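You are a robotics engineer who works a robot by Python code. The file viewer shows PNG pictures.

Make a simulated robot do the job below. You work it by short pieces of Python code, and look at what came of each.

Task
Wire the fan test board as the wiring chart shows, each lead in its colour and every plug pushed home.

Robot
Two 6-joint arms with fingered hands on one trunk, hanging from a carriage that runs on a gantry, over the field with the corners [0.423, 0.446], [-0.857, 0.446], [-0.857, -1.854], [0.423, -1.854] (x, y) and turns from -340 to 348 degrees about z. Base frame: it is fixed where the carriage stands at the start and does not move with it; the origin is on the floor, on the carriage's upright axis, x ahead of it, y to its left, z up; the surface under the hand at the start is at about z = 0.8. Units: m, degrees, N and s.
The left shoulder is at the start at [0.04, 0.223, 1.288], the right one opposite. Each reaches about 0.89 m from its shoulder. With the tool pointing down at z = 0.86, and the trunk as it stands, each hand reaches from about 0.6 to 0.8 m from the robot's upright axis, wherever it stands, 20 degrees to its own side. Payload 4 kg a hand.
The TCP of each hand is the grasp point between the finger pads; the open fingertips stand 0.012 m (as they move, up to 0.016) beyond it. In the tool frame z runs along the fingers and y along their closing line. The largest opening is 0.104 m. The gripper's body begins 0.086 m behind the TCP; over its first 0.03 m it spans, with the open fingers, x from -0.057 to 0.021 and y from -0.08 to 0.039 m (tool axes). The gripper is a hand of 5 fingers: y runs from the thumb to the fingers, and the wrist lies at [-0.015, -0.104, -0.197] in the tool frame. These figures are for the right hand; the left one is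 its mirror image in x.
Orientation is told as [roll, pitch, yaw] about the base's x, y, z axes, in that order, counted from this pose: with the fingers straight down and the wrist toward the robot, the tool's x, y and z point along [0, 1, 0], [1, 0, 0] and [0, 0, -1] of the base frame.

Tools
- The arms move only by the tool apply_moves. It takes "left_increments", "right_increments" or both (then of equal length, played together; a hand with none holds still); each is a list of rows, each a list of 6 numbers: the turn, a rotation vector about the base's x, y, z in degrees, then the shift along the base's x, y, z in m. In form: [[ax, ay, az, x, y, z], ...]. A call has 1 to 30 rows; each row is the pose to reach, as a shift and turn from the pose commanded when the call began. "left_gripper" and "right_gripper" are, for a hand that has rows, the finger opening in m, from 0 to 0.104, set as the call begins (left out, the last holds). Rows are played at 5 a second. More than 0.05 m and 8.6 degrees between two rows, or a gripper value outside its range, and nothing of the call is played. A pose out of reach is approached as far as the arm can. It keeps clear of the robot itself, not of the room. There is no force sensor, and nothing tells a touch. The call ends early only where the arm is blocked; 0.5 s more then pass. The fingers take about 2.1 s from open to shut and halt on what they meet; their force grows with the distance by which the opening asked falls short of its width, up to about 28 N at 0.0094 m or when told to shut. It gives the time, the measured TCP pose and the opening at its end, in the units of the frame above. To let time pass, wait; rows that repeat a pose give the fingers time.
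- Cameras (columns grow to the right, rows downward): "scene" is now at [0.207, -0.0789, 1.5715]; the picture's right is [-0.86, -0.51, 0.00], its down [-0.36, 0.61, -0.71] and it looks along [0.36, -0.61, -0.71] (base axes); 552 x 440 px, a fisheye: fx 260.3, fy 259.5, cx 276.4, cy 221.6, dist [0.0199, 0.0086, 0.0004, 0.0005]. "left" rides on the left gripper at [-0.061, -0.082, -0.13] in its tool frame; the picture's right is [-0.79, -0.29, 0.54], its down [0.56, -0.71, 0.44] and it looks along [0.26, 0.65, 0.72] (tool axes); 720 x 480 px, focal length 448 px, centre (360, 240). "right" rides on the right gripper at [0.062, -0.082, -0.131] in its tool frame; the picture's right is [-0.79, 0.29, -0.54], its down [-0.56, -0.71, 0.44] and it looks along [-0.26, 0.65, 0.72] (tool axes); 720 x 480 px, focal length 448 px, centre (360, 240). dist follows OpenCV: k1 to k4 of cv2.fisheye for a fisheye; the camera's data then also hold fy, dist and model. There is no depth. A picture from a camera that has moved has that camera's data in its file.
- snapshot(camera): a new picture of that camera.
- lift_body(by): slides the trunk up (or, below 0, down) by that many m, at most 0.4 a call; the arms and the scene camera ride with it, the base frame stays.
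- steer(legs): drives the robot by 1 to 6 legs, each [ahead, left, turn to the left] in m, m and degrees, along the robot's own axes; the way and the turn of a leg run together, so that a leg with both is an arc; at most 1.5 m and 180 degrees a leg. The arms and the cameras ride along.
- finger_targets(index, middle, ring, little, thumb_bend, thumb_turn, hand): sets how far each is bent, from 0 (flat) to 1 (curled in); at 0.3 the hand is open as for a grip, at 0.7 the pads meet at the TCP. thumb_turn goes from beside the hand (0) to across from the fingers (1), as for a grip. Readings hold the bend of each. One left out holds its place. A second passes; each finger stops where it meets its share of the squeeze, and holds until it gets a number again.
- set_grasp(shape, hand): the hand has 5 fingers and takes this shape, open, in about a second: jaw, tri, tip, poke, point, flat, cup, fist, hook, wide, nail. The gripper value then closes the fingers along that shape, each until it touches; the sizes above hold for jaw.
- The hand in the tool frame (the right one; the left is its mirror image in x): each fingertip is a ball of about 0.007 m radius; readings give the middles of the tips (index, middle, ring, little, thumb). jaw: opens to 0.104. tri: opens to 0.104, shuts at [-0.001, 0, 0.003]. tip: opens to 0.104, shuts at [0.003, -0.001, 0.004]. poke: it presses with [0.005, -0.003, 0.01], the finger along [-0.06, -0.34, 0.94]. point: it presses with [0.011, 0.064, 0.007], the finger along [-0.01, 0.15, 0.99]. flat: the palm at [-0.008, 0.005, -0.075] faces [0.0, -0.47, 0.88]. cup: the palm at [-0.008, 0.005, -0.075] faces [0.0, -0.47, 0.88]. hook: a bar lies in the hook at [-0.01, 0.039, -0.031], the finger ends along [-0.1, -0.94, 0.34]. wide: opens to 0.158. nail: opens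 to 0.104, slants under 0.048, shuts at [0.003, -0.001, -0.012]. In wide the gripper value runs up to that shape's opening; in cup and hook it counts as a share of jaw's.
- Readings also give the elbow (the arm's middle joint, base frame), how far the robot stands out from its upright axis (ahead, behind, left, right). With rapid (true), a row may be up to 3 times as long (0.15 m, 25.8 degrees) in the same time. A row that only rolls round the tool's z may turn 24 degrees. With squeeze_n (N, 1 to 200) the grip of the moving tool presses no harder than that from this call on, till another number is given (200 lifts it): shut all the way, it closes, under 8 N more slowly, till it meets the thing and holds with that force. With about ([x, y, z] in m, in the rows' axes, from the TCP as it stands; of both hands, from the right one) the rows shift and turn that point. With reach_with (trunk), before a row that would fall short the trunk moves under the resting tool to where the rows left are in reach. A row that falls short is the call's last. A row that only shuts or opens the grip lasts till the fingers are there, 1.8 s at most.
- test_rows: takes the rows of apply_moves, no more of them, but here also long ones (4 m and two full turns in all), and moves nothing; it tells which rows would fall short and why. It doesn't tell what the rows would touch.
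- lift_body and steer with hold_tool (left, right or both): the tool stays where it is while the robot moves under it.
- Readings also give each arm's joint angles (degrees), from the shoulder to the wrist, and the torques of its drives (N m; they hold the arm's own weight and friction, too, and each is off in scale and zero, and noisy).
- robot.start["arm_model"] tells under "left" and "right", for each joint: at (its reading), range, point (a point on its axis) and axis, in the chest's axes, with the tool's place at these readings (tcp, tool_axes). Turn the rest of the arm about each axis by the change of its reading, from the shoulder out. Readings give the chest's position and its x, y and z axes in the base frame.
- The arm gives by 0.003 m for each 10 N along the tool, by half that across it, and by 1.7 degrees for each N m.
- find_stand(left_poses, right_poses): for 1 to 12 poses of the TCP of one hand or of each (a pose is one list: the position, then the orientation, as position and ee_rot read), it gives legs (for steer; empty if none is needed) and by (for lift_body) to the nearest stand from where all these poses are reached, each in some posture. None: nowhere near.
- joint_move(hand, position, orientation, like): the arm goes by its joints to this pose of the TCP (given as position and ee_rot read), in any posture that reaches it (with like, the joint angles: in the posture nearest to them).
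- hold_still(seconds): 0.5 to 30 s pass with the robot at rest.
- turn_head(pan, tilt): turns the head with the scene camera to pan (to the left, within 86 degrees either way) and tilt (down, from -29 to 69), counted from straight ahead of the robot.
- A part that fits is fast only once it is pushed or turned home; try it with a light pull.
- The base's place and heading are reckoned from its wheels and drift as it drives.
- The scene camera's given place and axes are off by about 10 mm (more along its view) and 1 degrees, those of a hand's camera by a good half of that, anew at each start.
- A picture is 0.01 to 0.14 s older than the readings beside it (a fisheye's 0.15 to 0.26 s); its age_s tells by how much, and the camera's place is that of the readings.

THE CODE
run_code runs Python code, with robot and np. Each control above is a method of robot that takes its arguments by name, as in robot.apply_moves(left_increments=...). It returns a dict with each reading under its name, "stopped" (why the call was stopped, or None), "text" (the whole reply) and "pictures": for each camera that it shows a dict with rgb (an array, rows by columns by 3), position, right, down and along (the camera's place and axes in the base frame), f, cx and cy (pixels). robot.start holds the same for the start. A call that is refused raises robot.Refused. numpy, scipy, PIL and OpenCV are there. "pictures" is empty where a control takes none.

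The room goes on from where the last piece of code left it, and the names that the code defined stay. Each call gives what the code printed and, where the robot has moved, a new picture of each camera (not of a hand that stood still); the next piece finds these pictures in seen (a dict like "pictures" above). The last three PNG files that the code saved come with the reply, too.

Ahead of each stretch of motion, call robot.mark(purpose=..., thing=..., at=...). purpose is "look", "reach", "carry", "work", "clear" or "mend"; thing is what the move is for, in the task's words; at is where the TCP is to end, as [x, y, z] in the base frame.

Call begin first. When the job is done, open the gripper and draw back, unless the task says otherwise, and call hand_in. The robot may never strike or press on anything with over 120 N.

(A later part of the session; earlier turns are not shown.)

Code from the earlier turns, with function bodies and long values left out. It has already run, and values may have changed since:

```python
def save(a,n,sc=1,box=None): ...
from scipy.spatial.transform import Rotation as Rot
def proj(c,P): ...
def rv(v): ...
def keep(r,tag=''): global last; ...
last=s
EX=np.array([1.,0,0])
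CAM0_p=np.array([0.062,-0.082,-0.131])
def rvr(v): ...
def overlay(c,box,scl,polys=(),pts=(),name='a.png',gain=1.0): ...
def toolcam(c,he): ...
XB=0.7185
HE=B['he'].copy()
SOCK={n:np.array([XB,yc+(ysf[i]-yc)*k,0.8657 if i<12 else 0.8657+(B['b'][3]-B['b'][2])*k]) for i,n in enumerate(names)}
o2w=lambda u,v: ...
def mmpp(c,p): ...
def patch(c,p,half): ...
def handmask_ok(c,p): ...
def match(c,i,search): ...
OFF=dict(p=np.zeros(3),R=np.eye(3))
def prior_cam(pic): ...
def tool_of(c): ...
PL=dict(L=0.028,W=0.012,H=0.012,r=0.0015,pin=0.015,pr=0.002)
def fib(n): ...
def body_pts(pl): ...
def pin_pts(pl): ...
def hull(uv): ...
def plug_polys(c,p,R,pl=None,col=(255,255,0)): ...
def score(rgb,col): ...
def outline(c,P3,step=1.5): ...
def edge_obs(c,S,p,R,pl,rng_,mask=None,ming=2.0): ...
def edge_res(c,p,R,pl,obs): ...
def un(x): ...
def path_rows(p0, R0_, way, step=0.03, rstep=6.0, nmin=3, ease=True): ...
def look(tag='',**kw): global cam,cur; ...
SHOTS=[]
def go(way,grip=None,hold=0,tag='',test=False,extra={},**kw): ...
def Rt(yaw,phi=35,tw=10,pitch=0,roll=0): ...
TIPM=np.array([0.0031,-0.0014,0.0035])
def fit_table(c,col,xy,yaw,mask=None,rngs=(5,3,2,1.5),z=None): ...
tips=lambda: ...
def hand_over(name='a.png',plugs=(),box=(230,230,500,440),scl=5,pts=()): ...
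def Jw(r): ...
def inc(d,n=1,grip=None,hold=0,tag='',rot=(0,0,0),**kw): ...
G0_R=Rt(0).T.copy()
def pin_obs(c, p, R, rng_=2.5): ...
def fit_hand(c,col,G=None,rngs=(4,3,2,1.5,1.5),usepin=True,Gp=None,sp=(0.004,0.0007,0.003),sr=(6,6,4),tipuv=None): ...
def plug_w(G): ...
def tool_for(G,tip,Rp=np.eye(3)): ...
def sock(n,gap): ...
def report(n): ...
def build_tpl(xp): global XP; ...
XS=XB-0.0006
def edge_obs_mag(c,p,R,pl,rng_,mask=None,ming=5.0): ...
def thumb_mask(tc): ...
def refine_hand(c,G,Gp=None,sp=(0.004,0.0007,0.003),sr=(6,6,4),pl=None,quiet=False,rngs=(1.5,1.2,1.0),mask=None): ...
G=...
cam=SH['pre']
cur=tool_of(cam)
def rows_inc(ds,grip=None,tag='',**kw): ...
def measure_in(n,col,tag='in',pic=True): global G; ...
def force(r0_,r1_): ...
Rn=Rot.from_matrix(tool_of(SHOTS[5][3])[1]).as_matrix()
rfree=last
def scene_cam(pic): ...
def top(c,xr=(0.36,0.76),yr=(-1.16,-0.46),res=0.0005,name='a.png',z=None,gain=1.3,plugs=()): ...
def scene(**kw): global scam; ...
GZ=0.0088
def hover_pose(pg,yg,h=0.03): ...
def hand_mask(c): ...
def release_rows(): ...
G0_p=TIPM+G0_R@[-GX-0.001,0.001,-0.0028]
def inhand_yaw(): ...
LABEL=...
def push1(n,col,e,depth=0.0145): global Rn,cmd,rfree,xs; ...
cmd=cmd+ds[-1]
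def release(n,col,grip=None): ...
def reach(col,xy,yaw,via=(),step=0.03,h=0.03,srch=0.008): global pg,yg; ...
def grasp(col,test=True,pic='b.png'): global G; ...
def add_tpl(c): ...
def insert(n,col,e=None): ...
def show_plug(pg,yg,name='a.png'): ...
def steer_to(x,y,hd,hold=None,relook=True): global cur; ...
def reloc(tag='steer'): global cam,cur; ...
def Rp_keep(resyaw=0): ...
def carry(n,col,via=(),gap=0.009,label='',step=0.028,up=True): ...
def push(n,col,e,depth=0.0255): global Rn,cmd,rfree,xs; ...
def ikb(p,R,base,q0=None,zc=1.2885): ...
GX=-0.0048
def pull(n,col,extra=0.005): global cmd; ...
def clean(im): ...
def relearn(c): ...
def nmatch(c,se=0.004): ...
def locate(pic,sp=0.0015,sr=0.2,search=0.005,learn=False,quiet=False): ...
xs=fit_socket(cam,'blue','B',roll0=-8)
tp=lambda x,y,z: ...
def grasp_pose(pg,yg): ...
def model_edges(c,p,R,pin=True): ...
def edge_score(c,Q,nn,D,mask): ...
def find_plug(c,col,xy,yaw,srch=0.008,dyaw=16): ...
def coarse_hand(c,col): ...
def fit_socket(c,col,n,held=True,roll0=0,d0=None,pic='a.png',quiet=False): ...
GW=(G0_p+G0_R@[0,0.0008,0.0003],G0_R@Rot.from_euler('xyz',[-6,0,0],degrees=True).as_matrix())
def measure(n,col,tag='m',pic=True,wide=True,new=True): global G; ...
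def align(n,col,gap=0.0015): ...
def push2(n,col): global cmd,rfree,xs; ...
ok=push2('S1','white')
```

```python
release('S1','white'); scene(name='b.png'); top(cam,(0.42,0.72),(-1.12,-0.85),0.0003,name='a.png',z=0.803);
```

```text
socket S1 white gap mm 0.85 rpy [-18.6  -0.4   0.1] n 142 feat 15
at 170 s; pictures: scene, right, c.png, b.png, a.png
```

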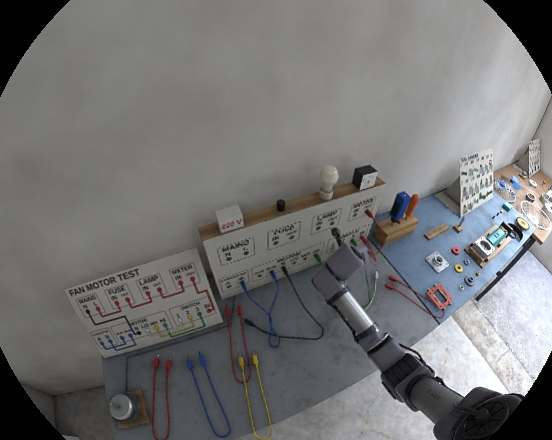

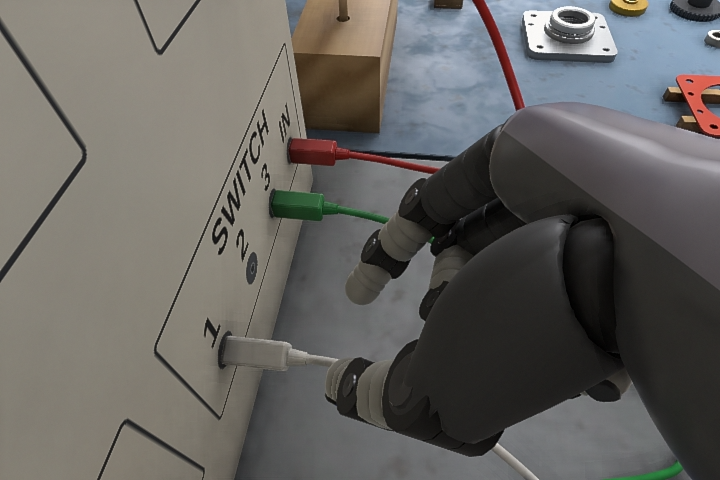

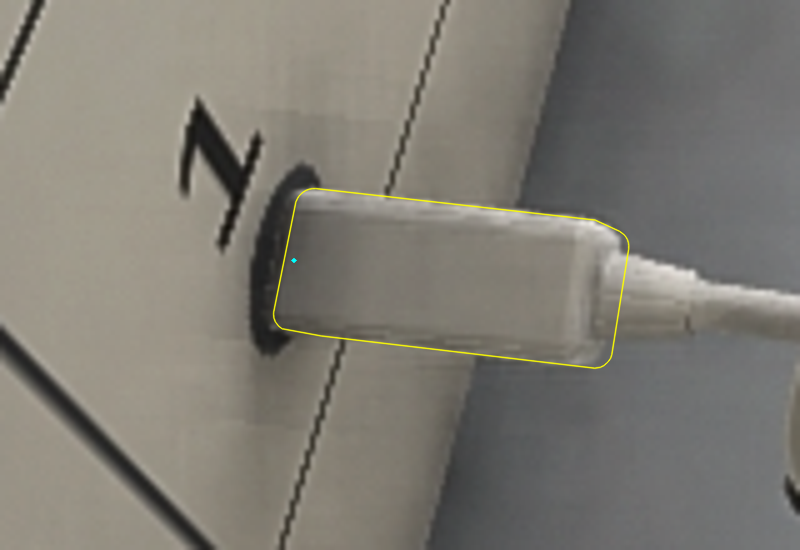

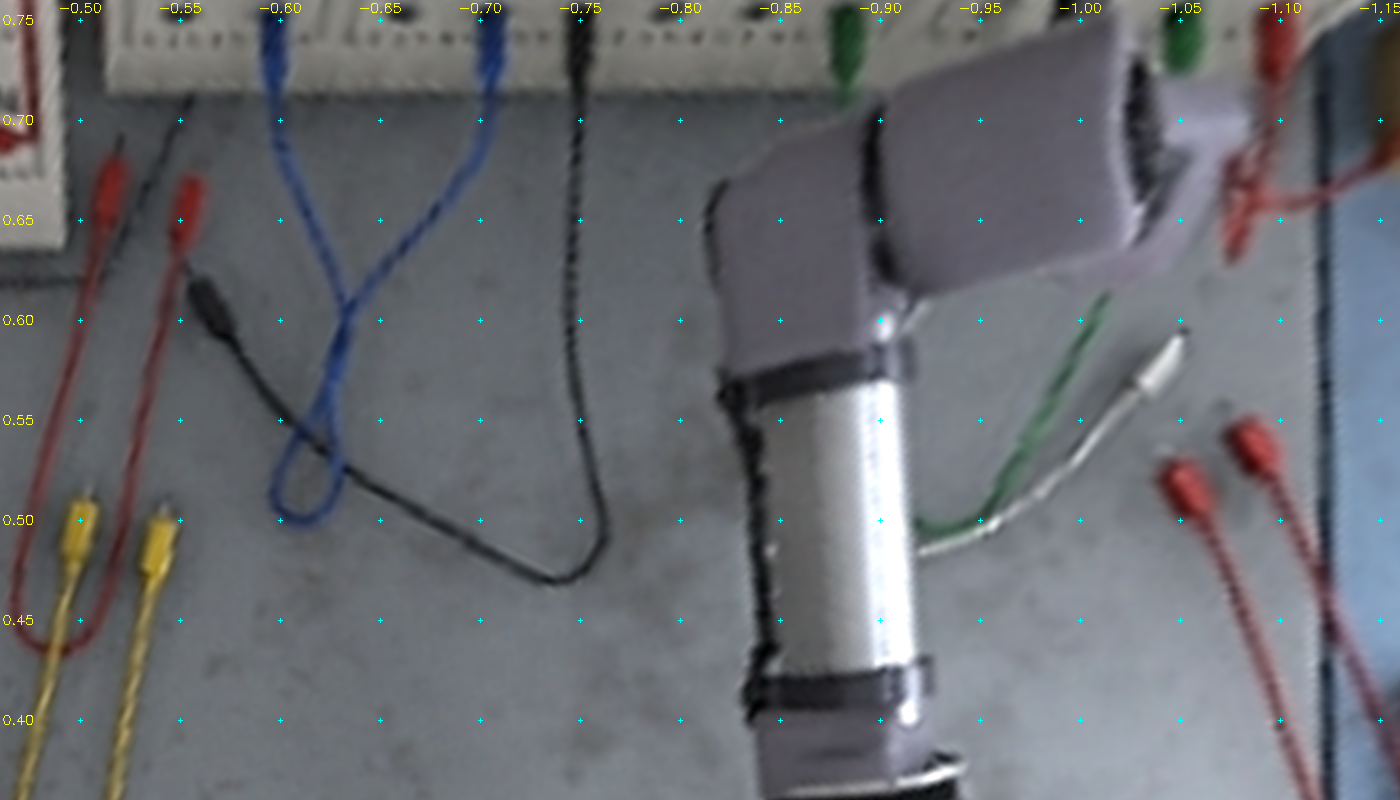

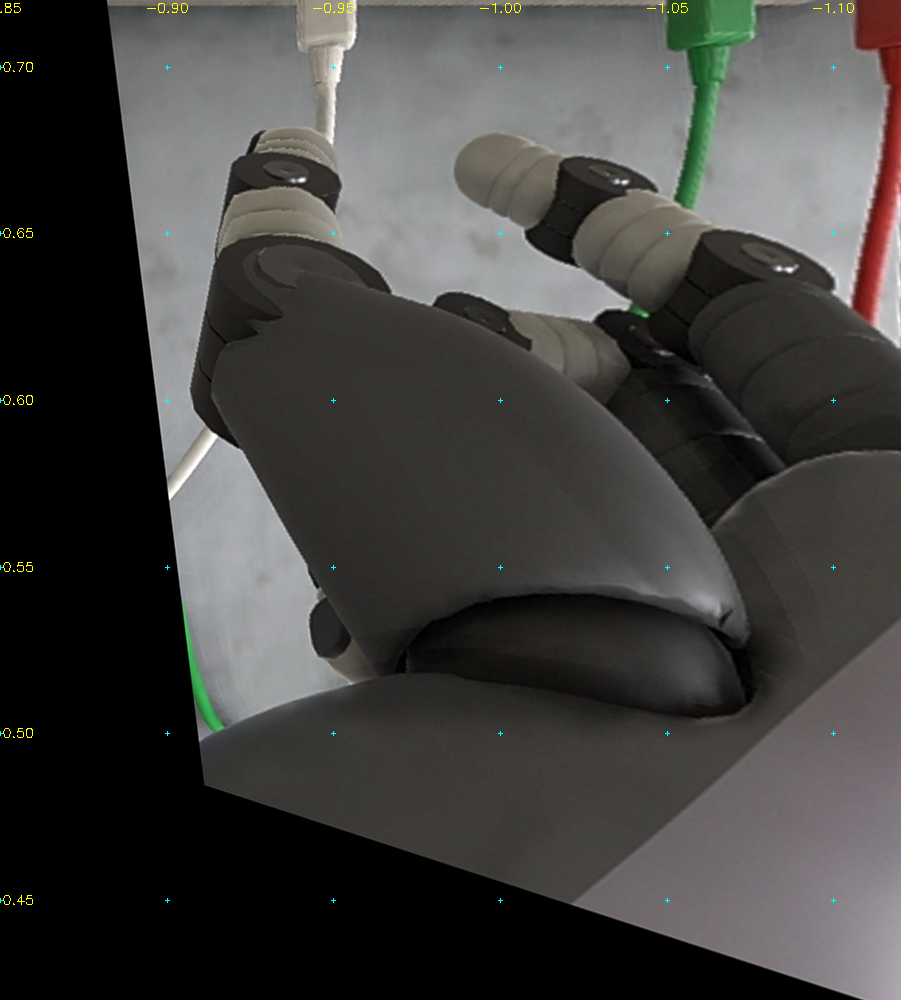

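```python
import inspect
from PIL import Image
scene(name='a.png',xr=(0.28,0.76),yr=(-1.2,-0.7))
Image.fromarray(robot.snapshot(camera='right')['pictures']['right']['rgb']).save('b.png')
Image.fromarray(robot.snapshot(camera='scene')['pictures']['scene']['rgb']).resize((1104,880),Image.LANCZOS).save('c.png')
```

```text
at 170 s; pictures: a.png, b.png, c.png
```

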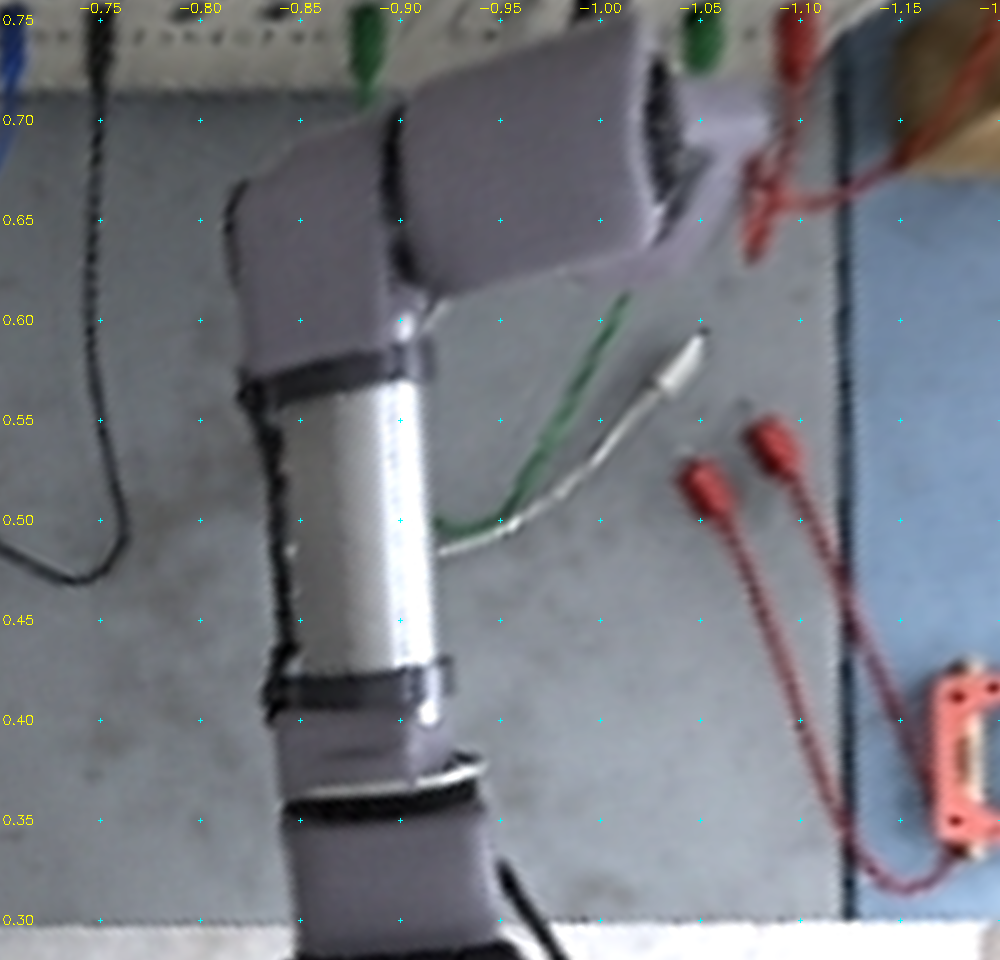

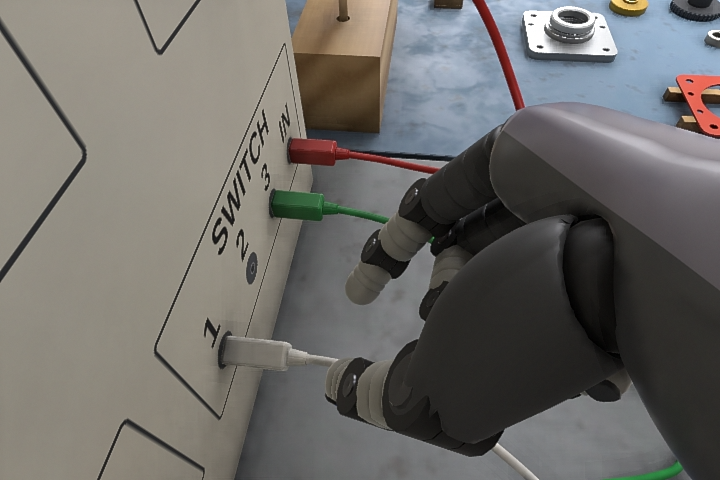

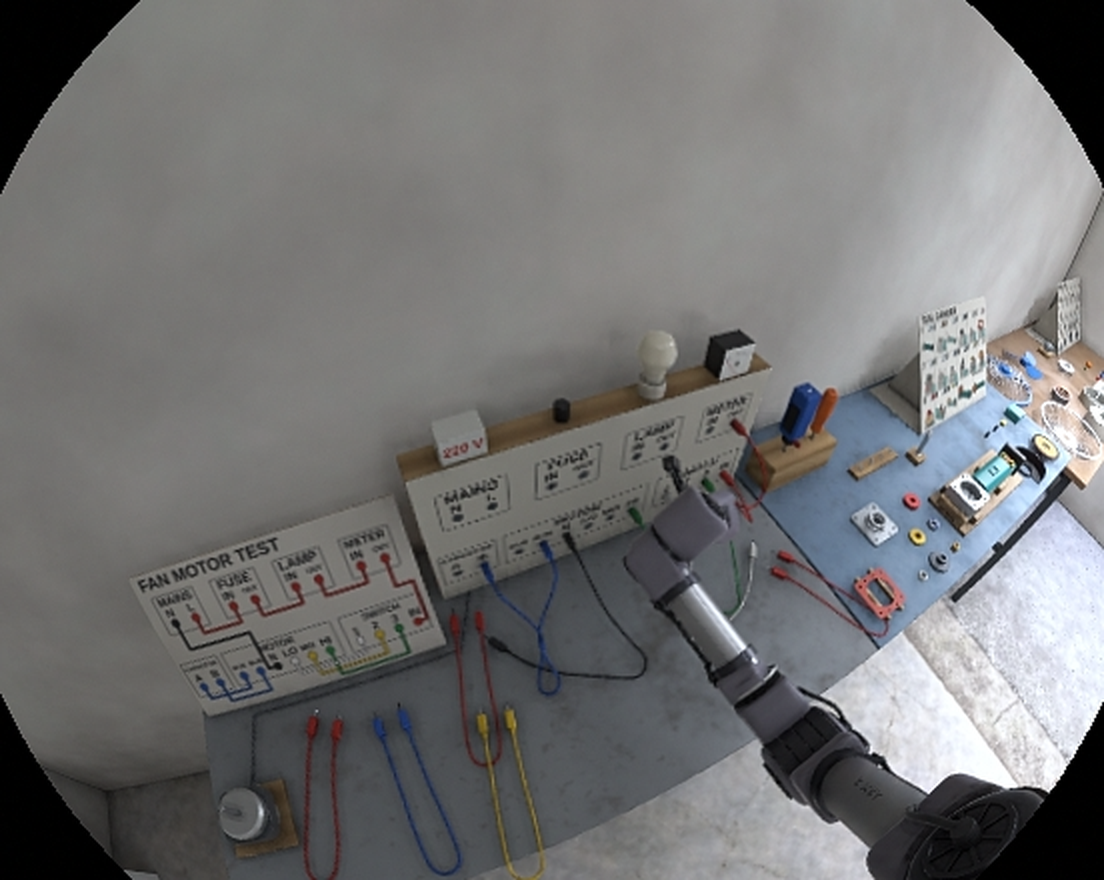

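```python
reach('white',[0.576,-1.040],-40,via=[(0.605,-0.955,0.905,-18)])
Image.fromarray(cam['rgb']).save('b.png')
scene(name='c.png',xr=(0.28,0.76),yr=(-1.2,-0.7));
```

```text
q [9.2, 27.0, 0.0, 79.0, -17.2, -97.0, 152.0]
locate: no features
plug white [  0.5755  -1.0358 -41.7518] n 90 score 5.5
at 173 s; pictures: scene, right, a.png, b.png, c.png
```

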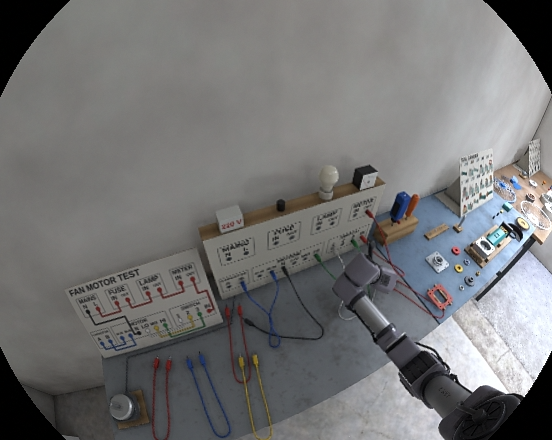

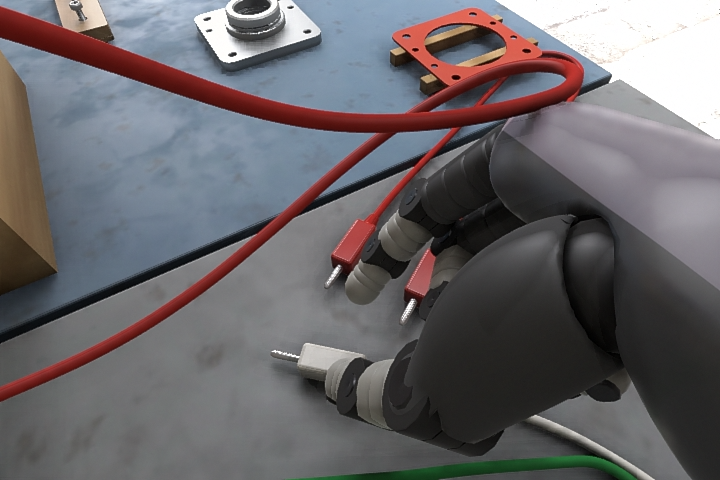

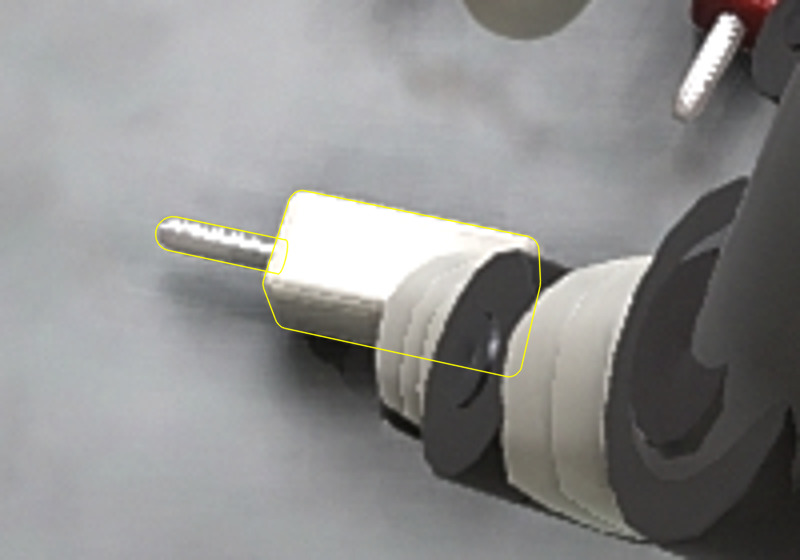

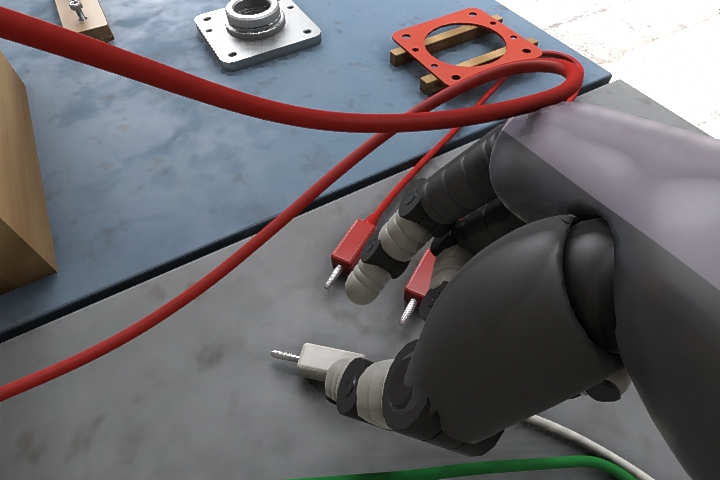

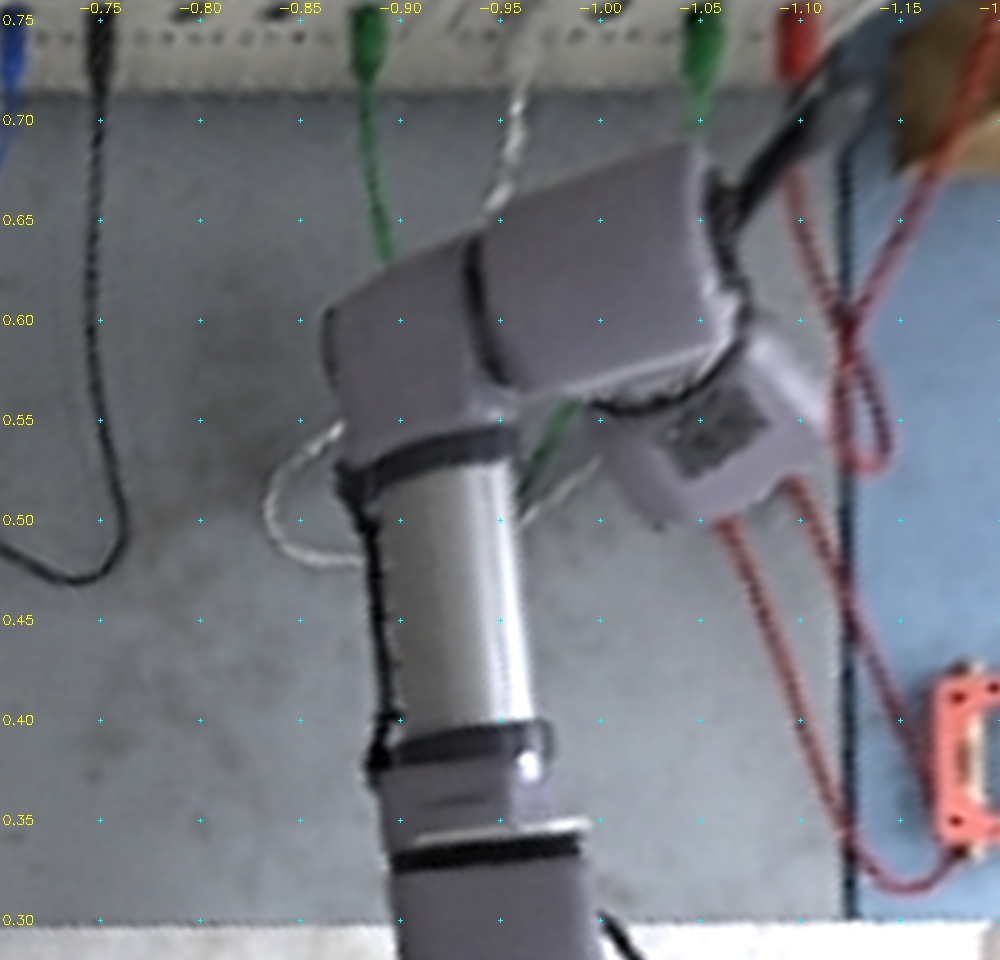

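```python
if grasp('white'):
    e=carry('LO','white',via=[(0.575,-1.005,0.885,-32),(0.595,-0.90,0.92,-12),(0.635,-0.795,0.895)],up=True)
    scene(name='c.png',xr=(0.28,0.76),yr=(-1.2,-0.5))
```

```text
plug white [  0.5748  -1.0347 -41.4627] n 140 score 5.6
down err mm [-0.2  1.   0.6] n 0
w 0.009 tips z [0.8083 0.8081] [0.0002, -0.0106, 0.0035]
w 0.0076 [-0.0017, -0.0098, 0.0028] q [19.8, -1.0, 0.0, 79.0, -42.5, -83.0, 123.2]
locate n=13/13 rms 0.12 shift mm [-0.   0.1  0.2] deg [ 0.06 -0.02 -0.18] sd [0.19 0.08 0.19] ['LO', 'MID', 'S2']
refined mm [-2.1 -2.1 -0.1] rpy [-1.5  0.5 11.9] tip mm [-2.7  3.7 -0.5] sd tip [0.05 0.13 0.35] n 96 7 med 0.44 tipres 0.8
tip - socket mm [-11.34   1.84  -1.11] plug rpy [-7.4  2.2  9.8]
camera to board 53.7 mm
at 179 s; pictures: scene, right, b.png, a.png, c.png
```

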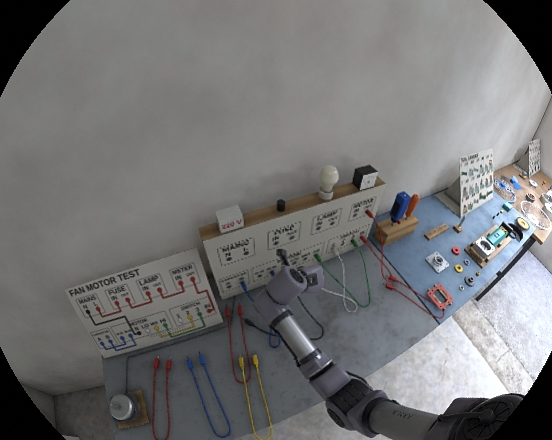

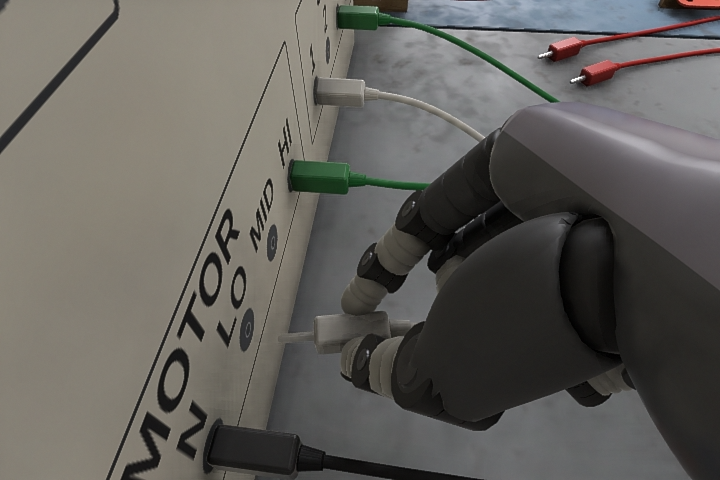

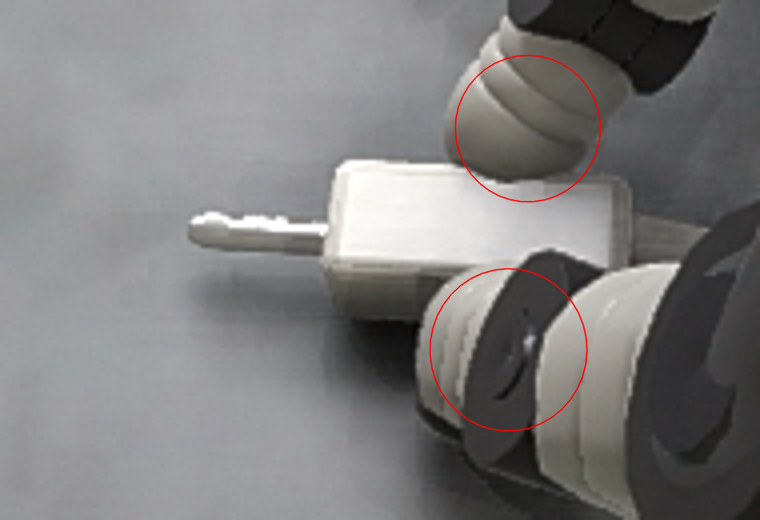

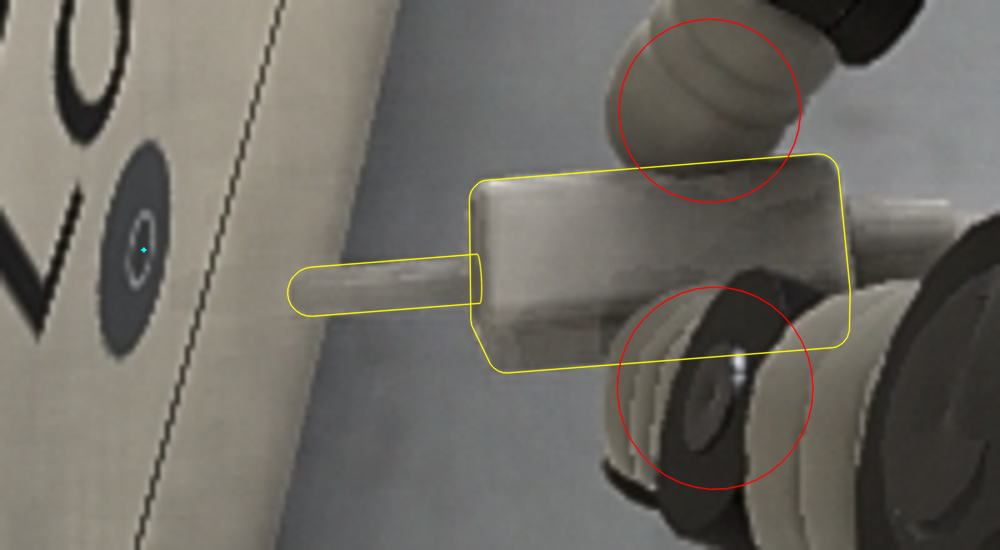

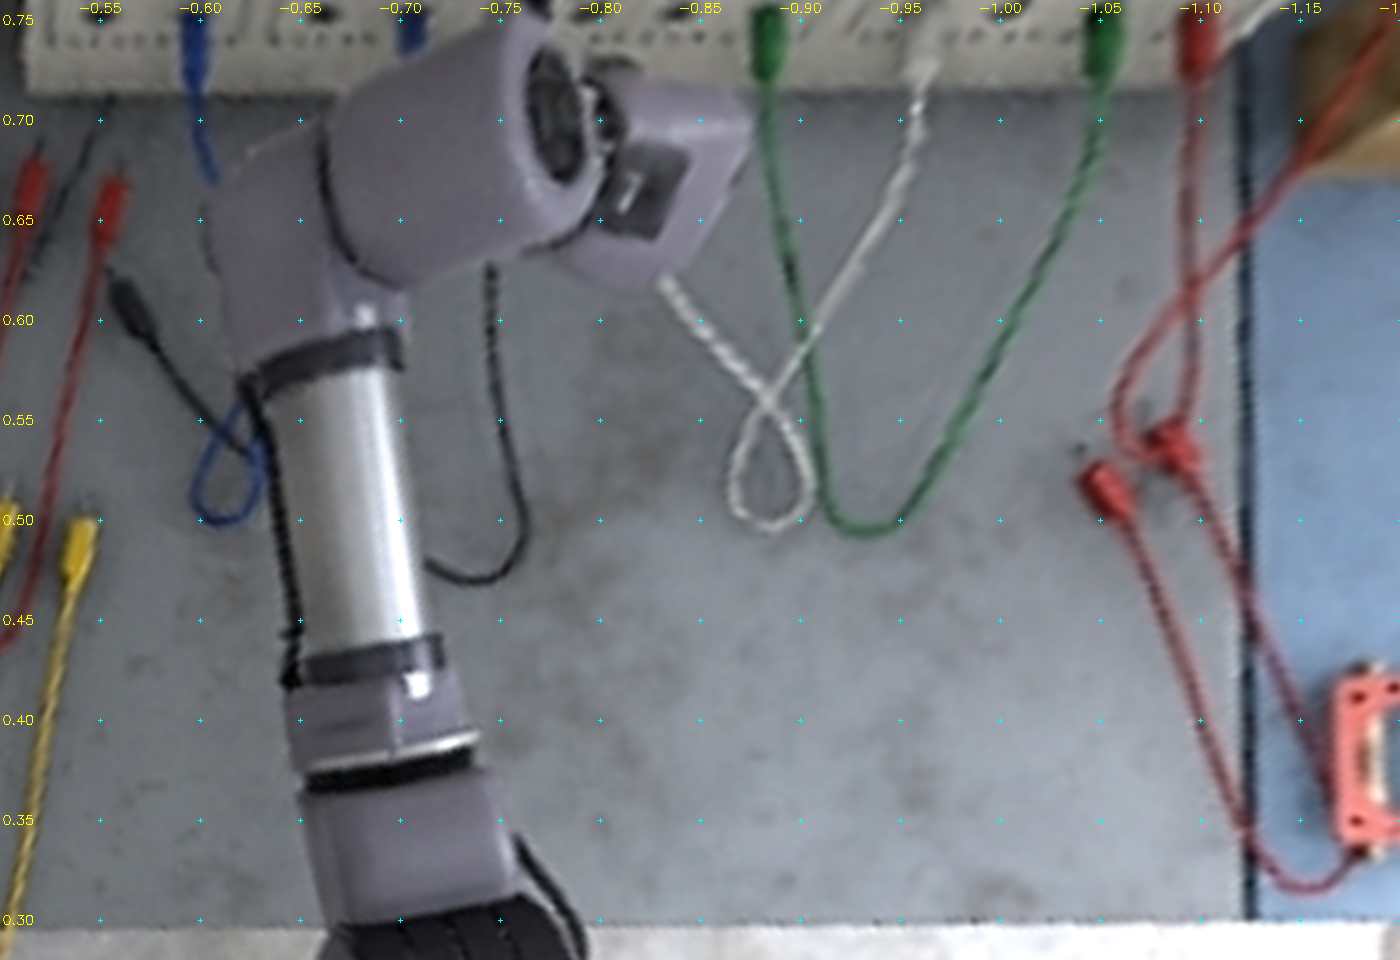

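```python
for n_,c_,r_ in [('S1','white',-10),('HI','green',-3),('MN','black',-3)]:
    try: fit_socket(cam,c_,n_,held=False,roll0=r_,pic='c.png' if n_=='S1' else None)
    except Exception as ex: print(n_,ex)
ok=insert('LO','white'); print(ok)
```

```text
socket S1 white gap mm 0.09 rpy [ 4.7 -5.1  7.5] n 97 feat 13
socket HI green gap mm -0.22 rpy [-18.7  -3.5   3.3] n 131 feat 13
socket MN black gap mm -0.26 rpy [-1.1 -0.8 -1.4] n 126 feat 13
locate n=11/11 rms 0.14 shift mm [ 0.3 -0.5 -0. ] deg [ 0.03 -0.01 -0.27] sd [0.19 0.11 0.23] ['LO', 'MID']
refined mm [-2.1 -1.8  0. ] rpy [ 2.4 -0.5 12.2] tip mm [-2.7  4.1  0.4] sd tip [0.05 0.14 0.37] n 96 7 med 0.35 tipres -2.2
tip - socket mm [-1.42  0.25  1.9 ] plug rpy [-3.8  0.5  8.8]
camera to board 43.3 mm
F [13.4  2.2 -3. ] thumb [-0.0041, -0.0061, 0.001]
socket LO white gap mm 6.20 rpy [-1.  -1.1  2.3] n 71 feat 6
camera to board 22.9 mm lag [7.7 1.5 2.4]
NOT HOME
False
at 183 s; pictures: scene, right, c.png, a.png
```

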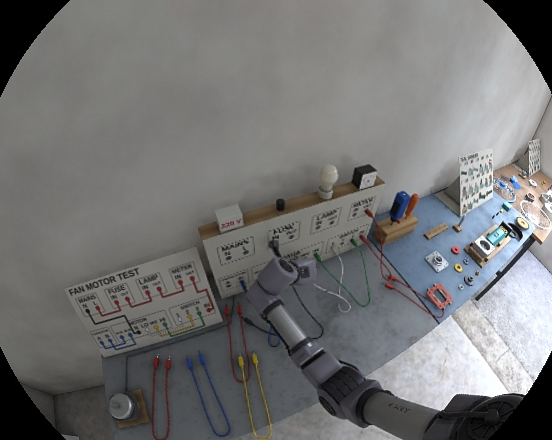

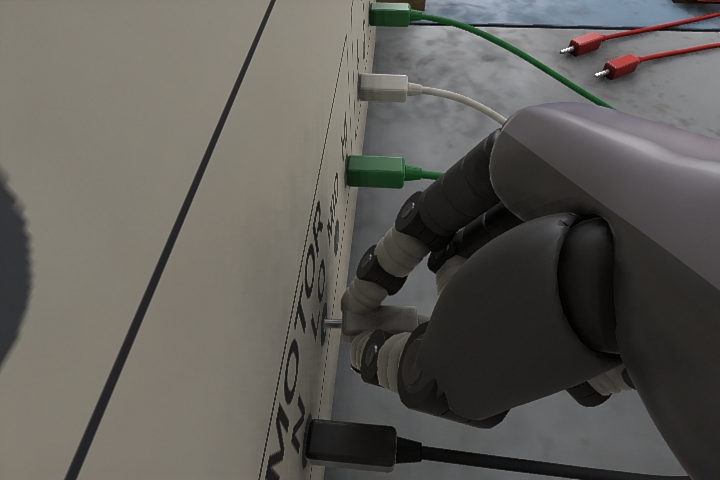

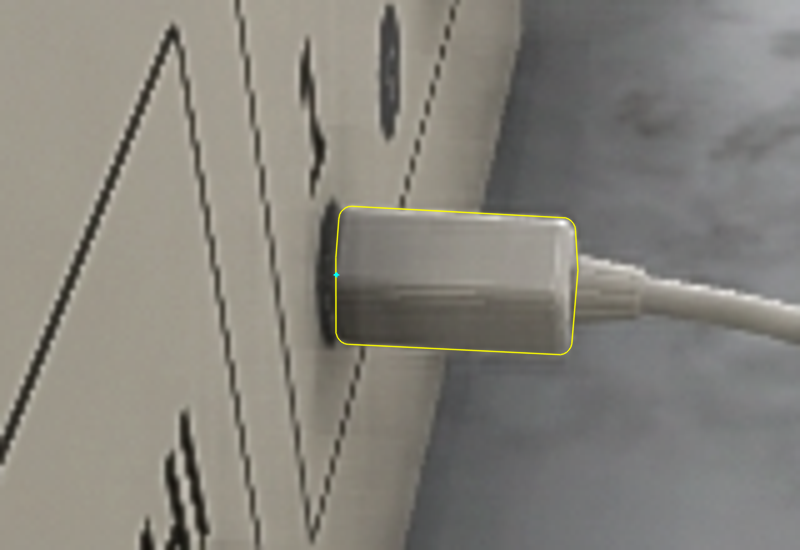

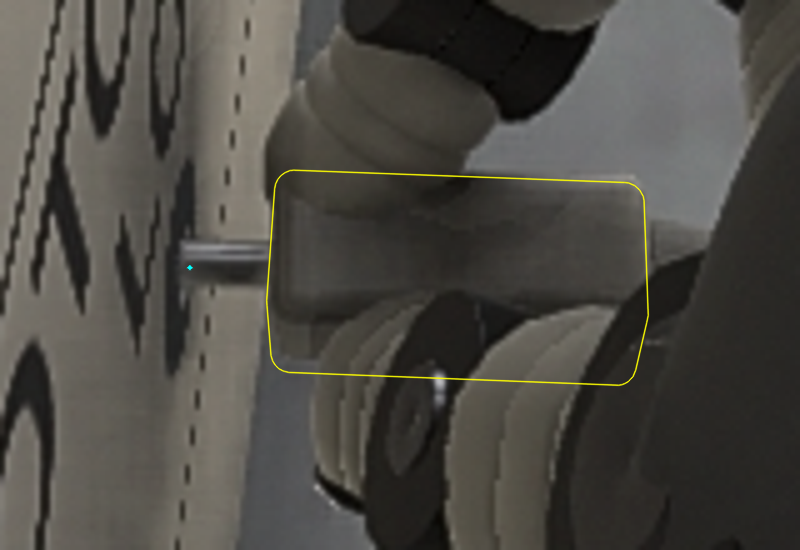

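```python
ok=push2('LO','white'); print(ok)
```

```text
socket LO white gap mm 6.62 rpy [-6.8 -6.5  4.7] n 151 feat 11
err [0.4 0.4 0.2]
F [ 33.2   3.5 -10.7]
socket LO white gap mm 6.25 rpy [-6.2 -3.4 -3.6] n 72 feat 10
lag [17.2  2.9  1.4]
NOT HOME
False
at 187 s; pictures: scene, right, c.png, a.png
```

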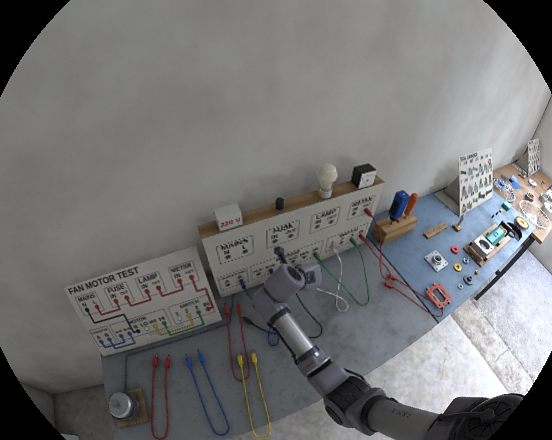

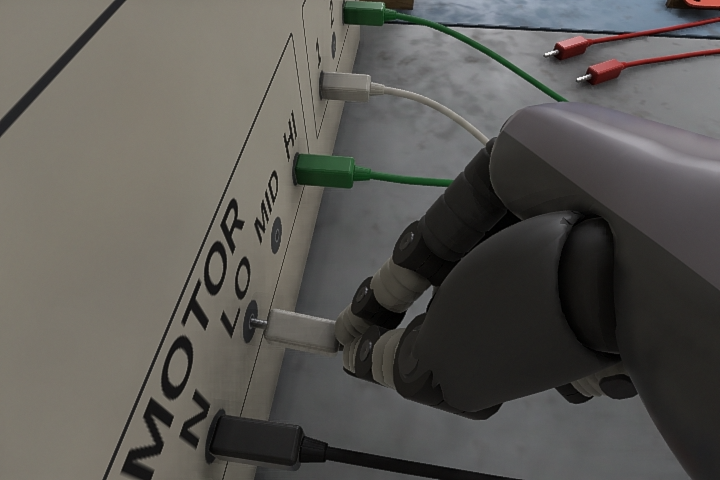

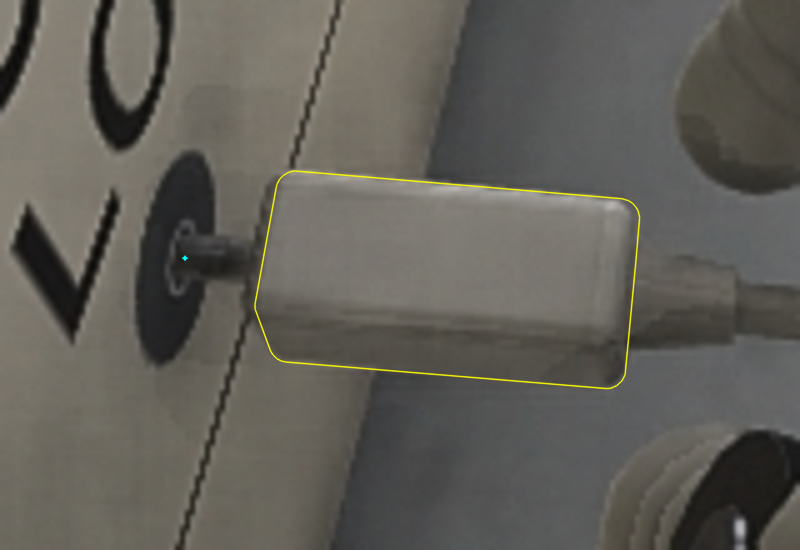

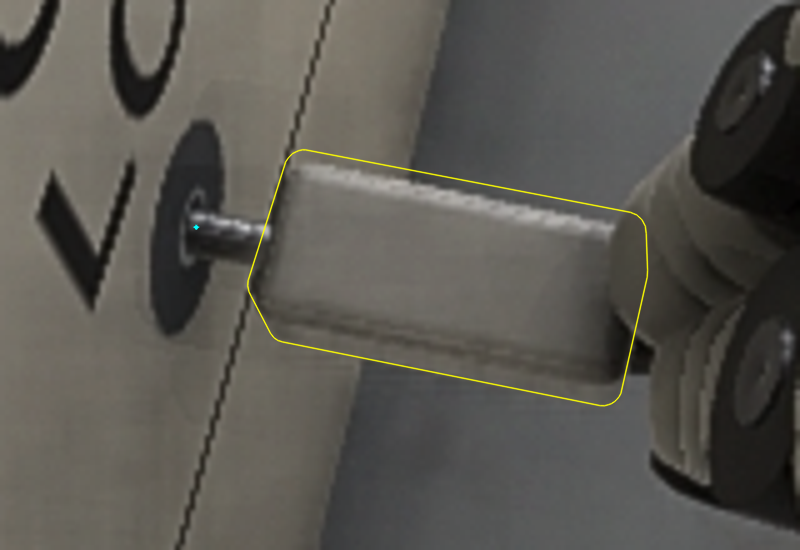

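```python
print('w',last['right_gripper_width']); print(np.round((tips()-sock('LO',0))*1e3,1)); print(np.round((cur[0]+cur[1]@TIPM-sock('LO',0))*1e3,1)); print(PL,GX,GZ,TIPM)
print(last['right_fingertips'])
for tag,pic,l,c in SHOTS[-40:]:
    if tag in('in','back','pull'):
        p,R=tool_of(c); T=np.array(l['right_fingertips'])[[0,4]]@R.T+p
        n_=min(SOCK,key=lambda k:np.linalg.norm(sock(k,0)[1:]-T.mean(0)[1:]))
        print(tag,n_,l['right_gripper_width'],np.round((T-sock(n_,0))*1e3,1).tolist())
overlay(cam,(230,260,430,400),5,[],name='a.png',gain=1.6);
```

```text
w 0.0001
[[-39.2  -1.6   1.6]
 [-43.9   6.3  -1. ]]
[-40.1  -0.5   0.3]
{'L': 0.0274, 'W': 0.0119, 'H': 0.0119, 'r': 0.0015, 'pin': 0.0143, 'pr': 0.0018} -0.0048 0.0088 [ 0.0031 -0.0014  0.0035]
[[0.0048, -0.0006, 0.003], [-0.0106, -0.0041, -0.0525], [-0.0258, -0.0061, -0.0598], [-0.0418, -0.0096, -0.0661], [-0.002, -0.0073, 0.0024]]
in MN 0.0075 [[-14.0, -11.7, 2.2], [-16.5, 9.4, 0.7]]
pull MN 0.0074 [[-16.8, -9.4, 2.5], [-18.6, 9.9, 3.0]]
in RUN 0.0027 [[-12.1, -11.3, 2.5], [-18.3, 9.0, 0.7]]
pull RUN 0.004 [[-16.0, -9.7, 3.4], [-17.0, 11.2, 2.3]]
in B 0.0091 [[-15.1, -11.1, 1.1], [-18.5, 10.6, 1.3]]
in B 0.0091 [[-14.3, -12.1, 1.5], [-17.6, 9.6, 1.7]]
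pull B 0.0088 [[-16.7, -11.7, 2.5], [-19.8, 10.4, 3.0]]
in S1 0.0037 [[-13.1, -10.7, 2.4], [-18.4, 9.1, -0.8]]
back S1 0.0218 [[-39.2, -17.9, 0.5], [-40.2, 17.6, 1.1]]
in S1 0.0 [[-30.9, -7.5, 1.1], [-37.6, 7.6, -1.2]]
pull S1 0.0 [[-32.9, -6.7, 3.9], [-39.0, 7.5, 0.8]]
in LO 0.0072 [[-11.8, -9.9, 0.2], [-18.5, 8.5, -1.0]]
back LO 0.0202 [[-42.2, -17.9, 0.5], [-43.1, 16.1, 0.5]]
in LO 0.0001 [[-39.2, -1.6, 1.6], [-43.9, 6.3, -1.0]]
at 187 s; pictures: a.png
```

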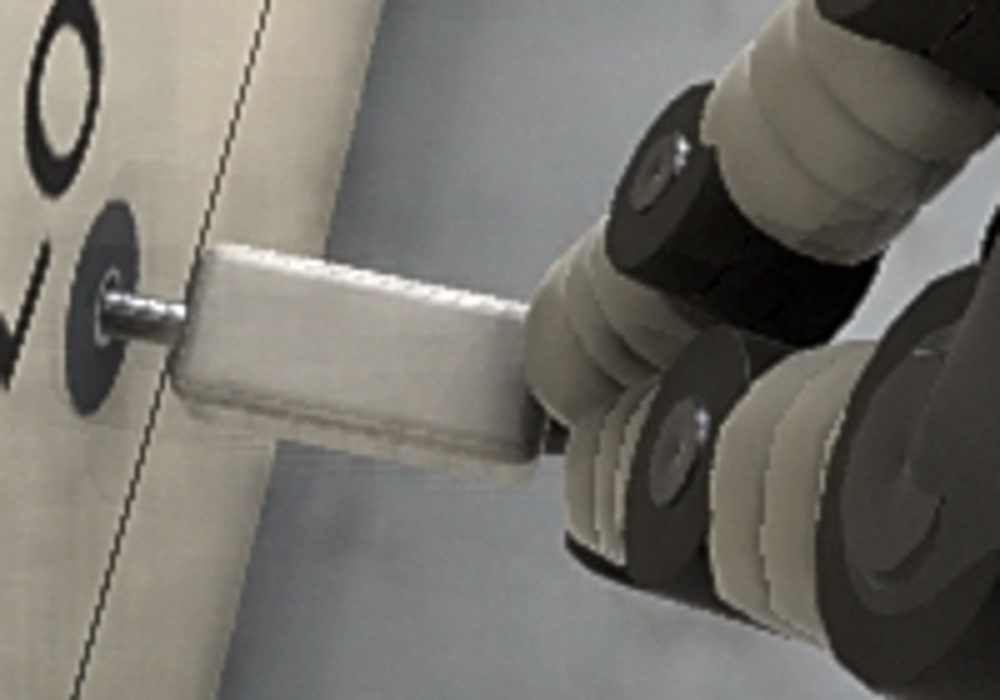

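```python
n='LO'; col='white'
gap=0.0063
tgt=np.array([XS-gap-PL['L']-0.0095,SOCK[n][1]-0.002,SOCK[n][2]-0.004])-Rt(-1)@TIPM
robot.mark(purpose='mend',thing='white plug askew in MOTOR LO: take it by its neck',at=tgt.tolist())
lag=cur[0]-cmd; d=tgt-cmd; print(lag,d)
ds=[lag*[0.5,0.6,0],lag*[0.9,1,0],np.array([d[0],lag[1],0]),d*[1,1,0.6],d,d]
keep(robot.apply_moves(right_increments=[np.r_[0,0,0,np.array(v)@OFF['R']].tolist() for v in ds],right_gripper=0.020))
look('back',quiet=True); xs=fit_socket(cam,col,n,held=False,roll0=-5,pic='c.png'); rfree=last
print(np.round((tips()-sock('LO',0))*1e3,1))
overlay(cam,(220,250,420,400),5,[],name='a.png',gain=1.6);
```

```text
[-0.0172 -0.0029 -0.0014] [-0.0203 -0.0045 -0.0058]
socket LO white gap mm 6.31 rpy [ 1.3 -2.8  1.7] n 165 feat 10
[[-42.5 -19.1  -4.6]
 [-43.   16.   -4. ]]
at 189 s; pictures: scene, right, left, c.png, a.png
```

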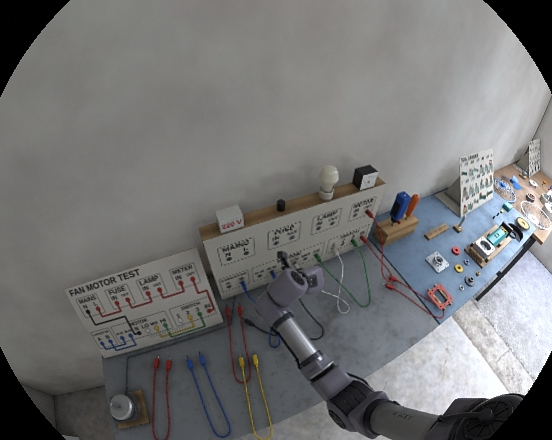

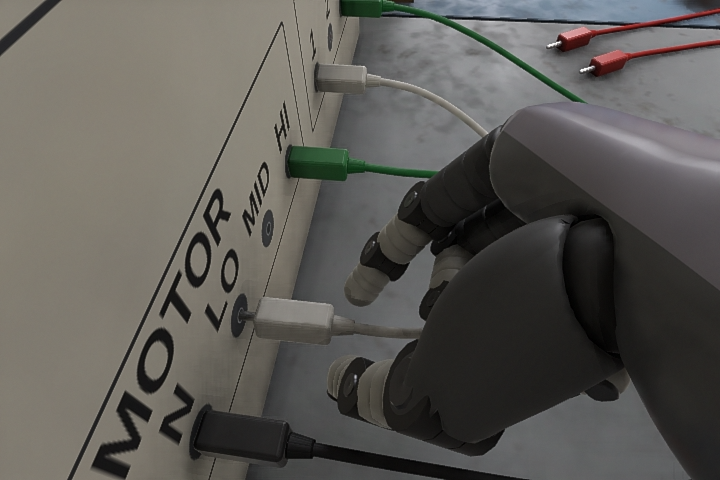

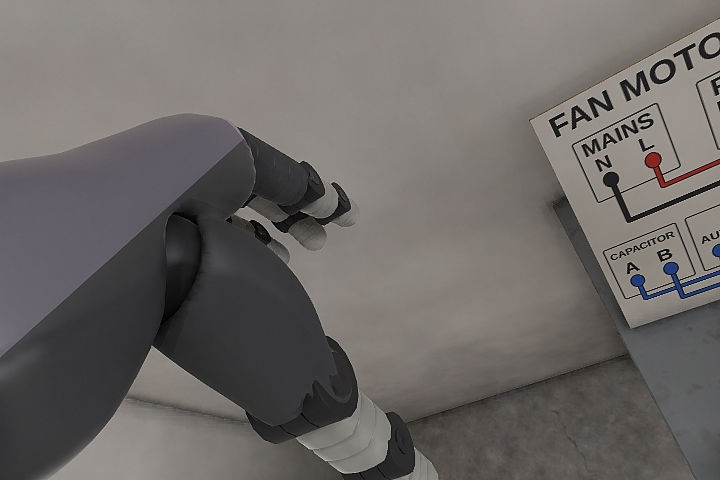

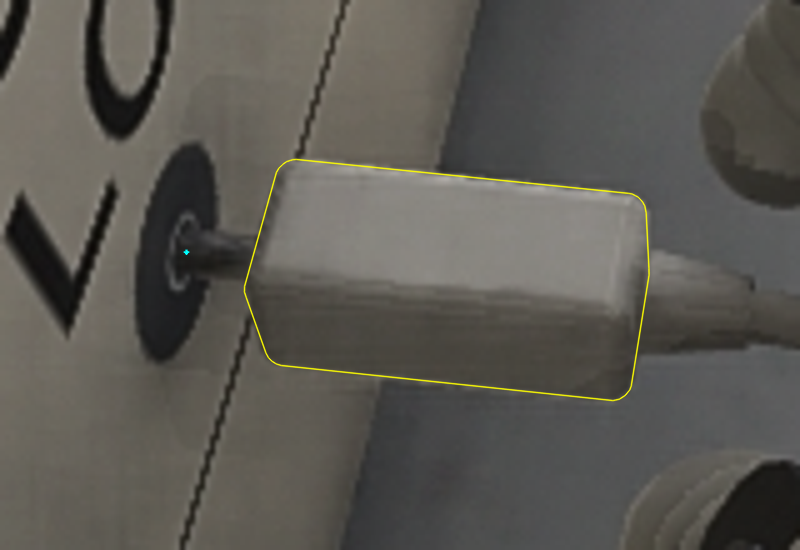

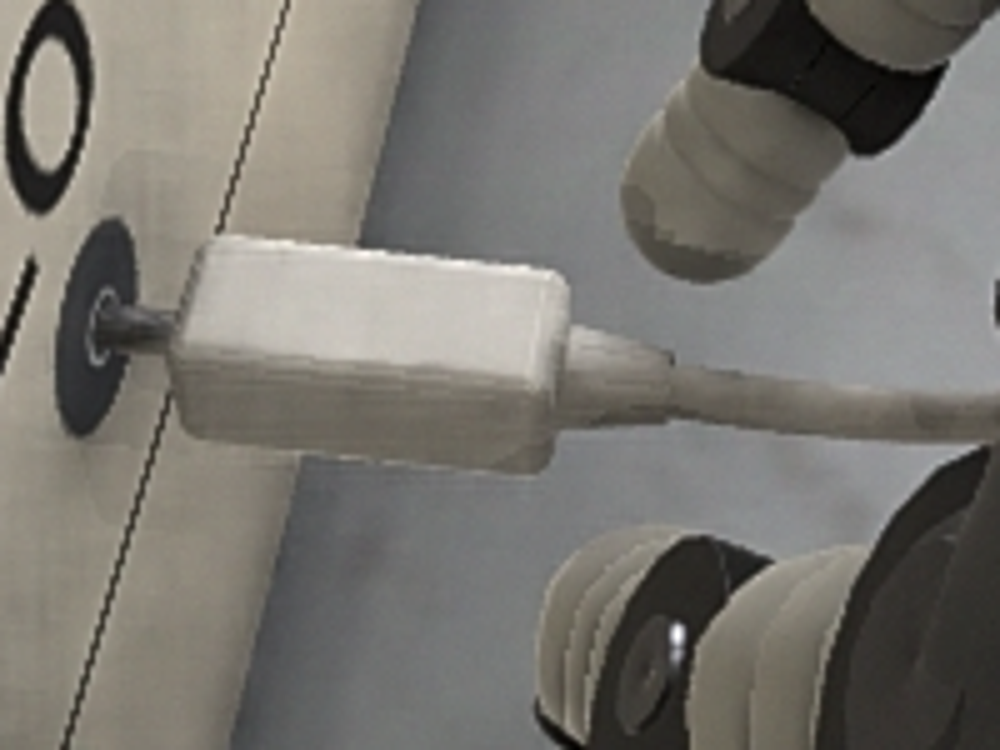

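```python
robot.mark(purpose='mend',thing='level the white plug in MOTOR LO by its neck',at=(cur[0]+[0.001,0.0015,0.005]).tolist())
c0=cur[0].copy()
ds=[[0.001,0.0005,0.001]]*4+[[0.001,0.001,0.003],[0.001,0.0015,0.0048],[0.001,0.0015,0.0048]]
rows_inc(ds,grip=0.0,squeeze_n=12); cmd=c0+ds[-1]
look('neck',quiet=True); xs=fit_socket(cam,col,n,held=False,roll0=0,pic='c.png')
print(last['right_gripper_width'],np.round((tips()-sock('LO',0))*1e3,1),'F',force(rfree,last),'lag',np.round((cmd-cur[0])*1e3,1))
overlay(cam,(220,250,420,400),5,[],name='a.png',gain=1.6);
```

```text
socket LO white gap mm 6.60 rpy [ 1.6 -2.2 -2.3] n 151 feat 11
0.0 [[-40.9  -6.2   1. ]
 [-44.6   8.8  -0.5]] F [-0.1  2.9  1.3] lag [0.3 1.1 0.3]
at 191 s; pictures: scene, right, c.png, a.png
```

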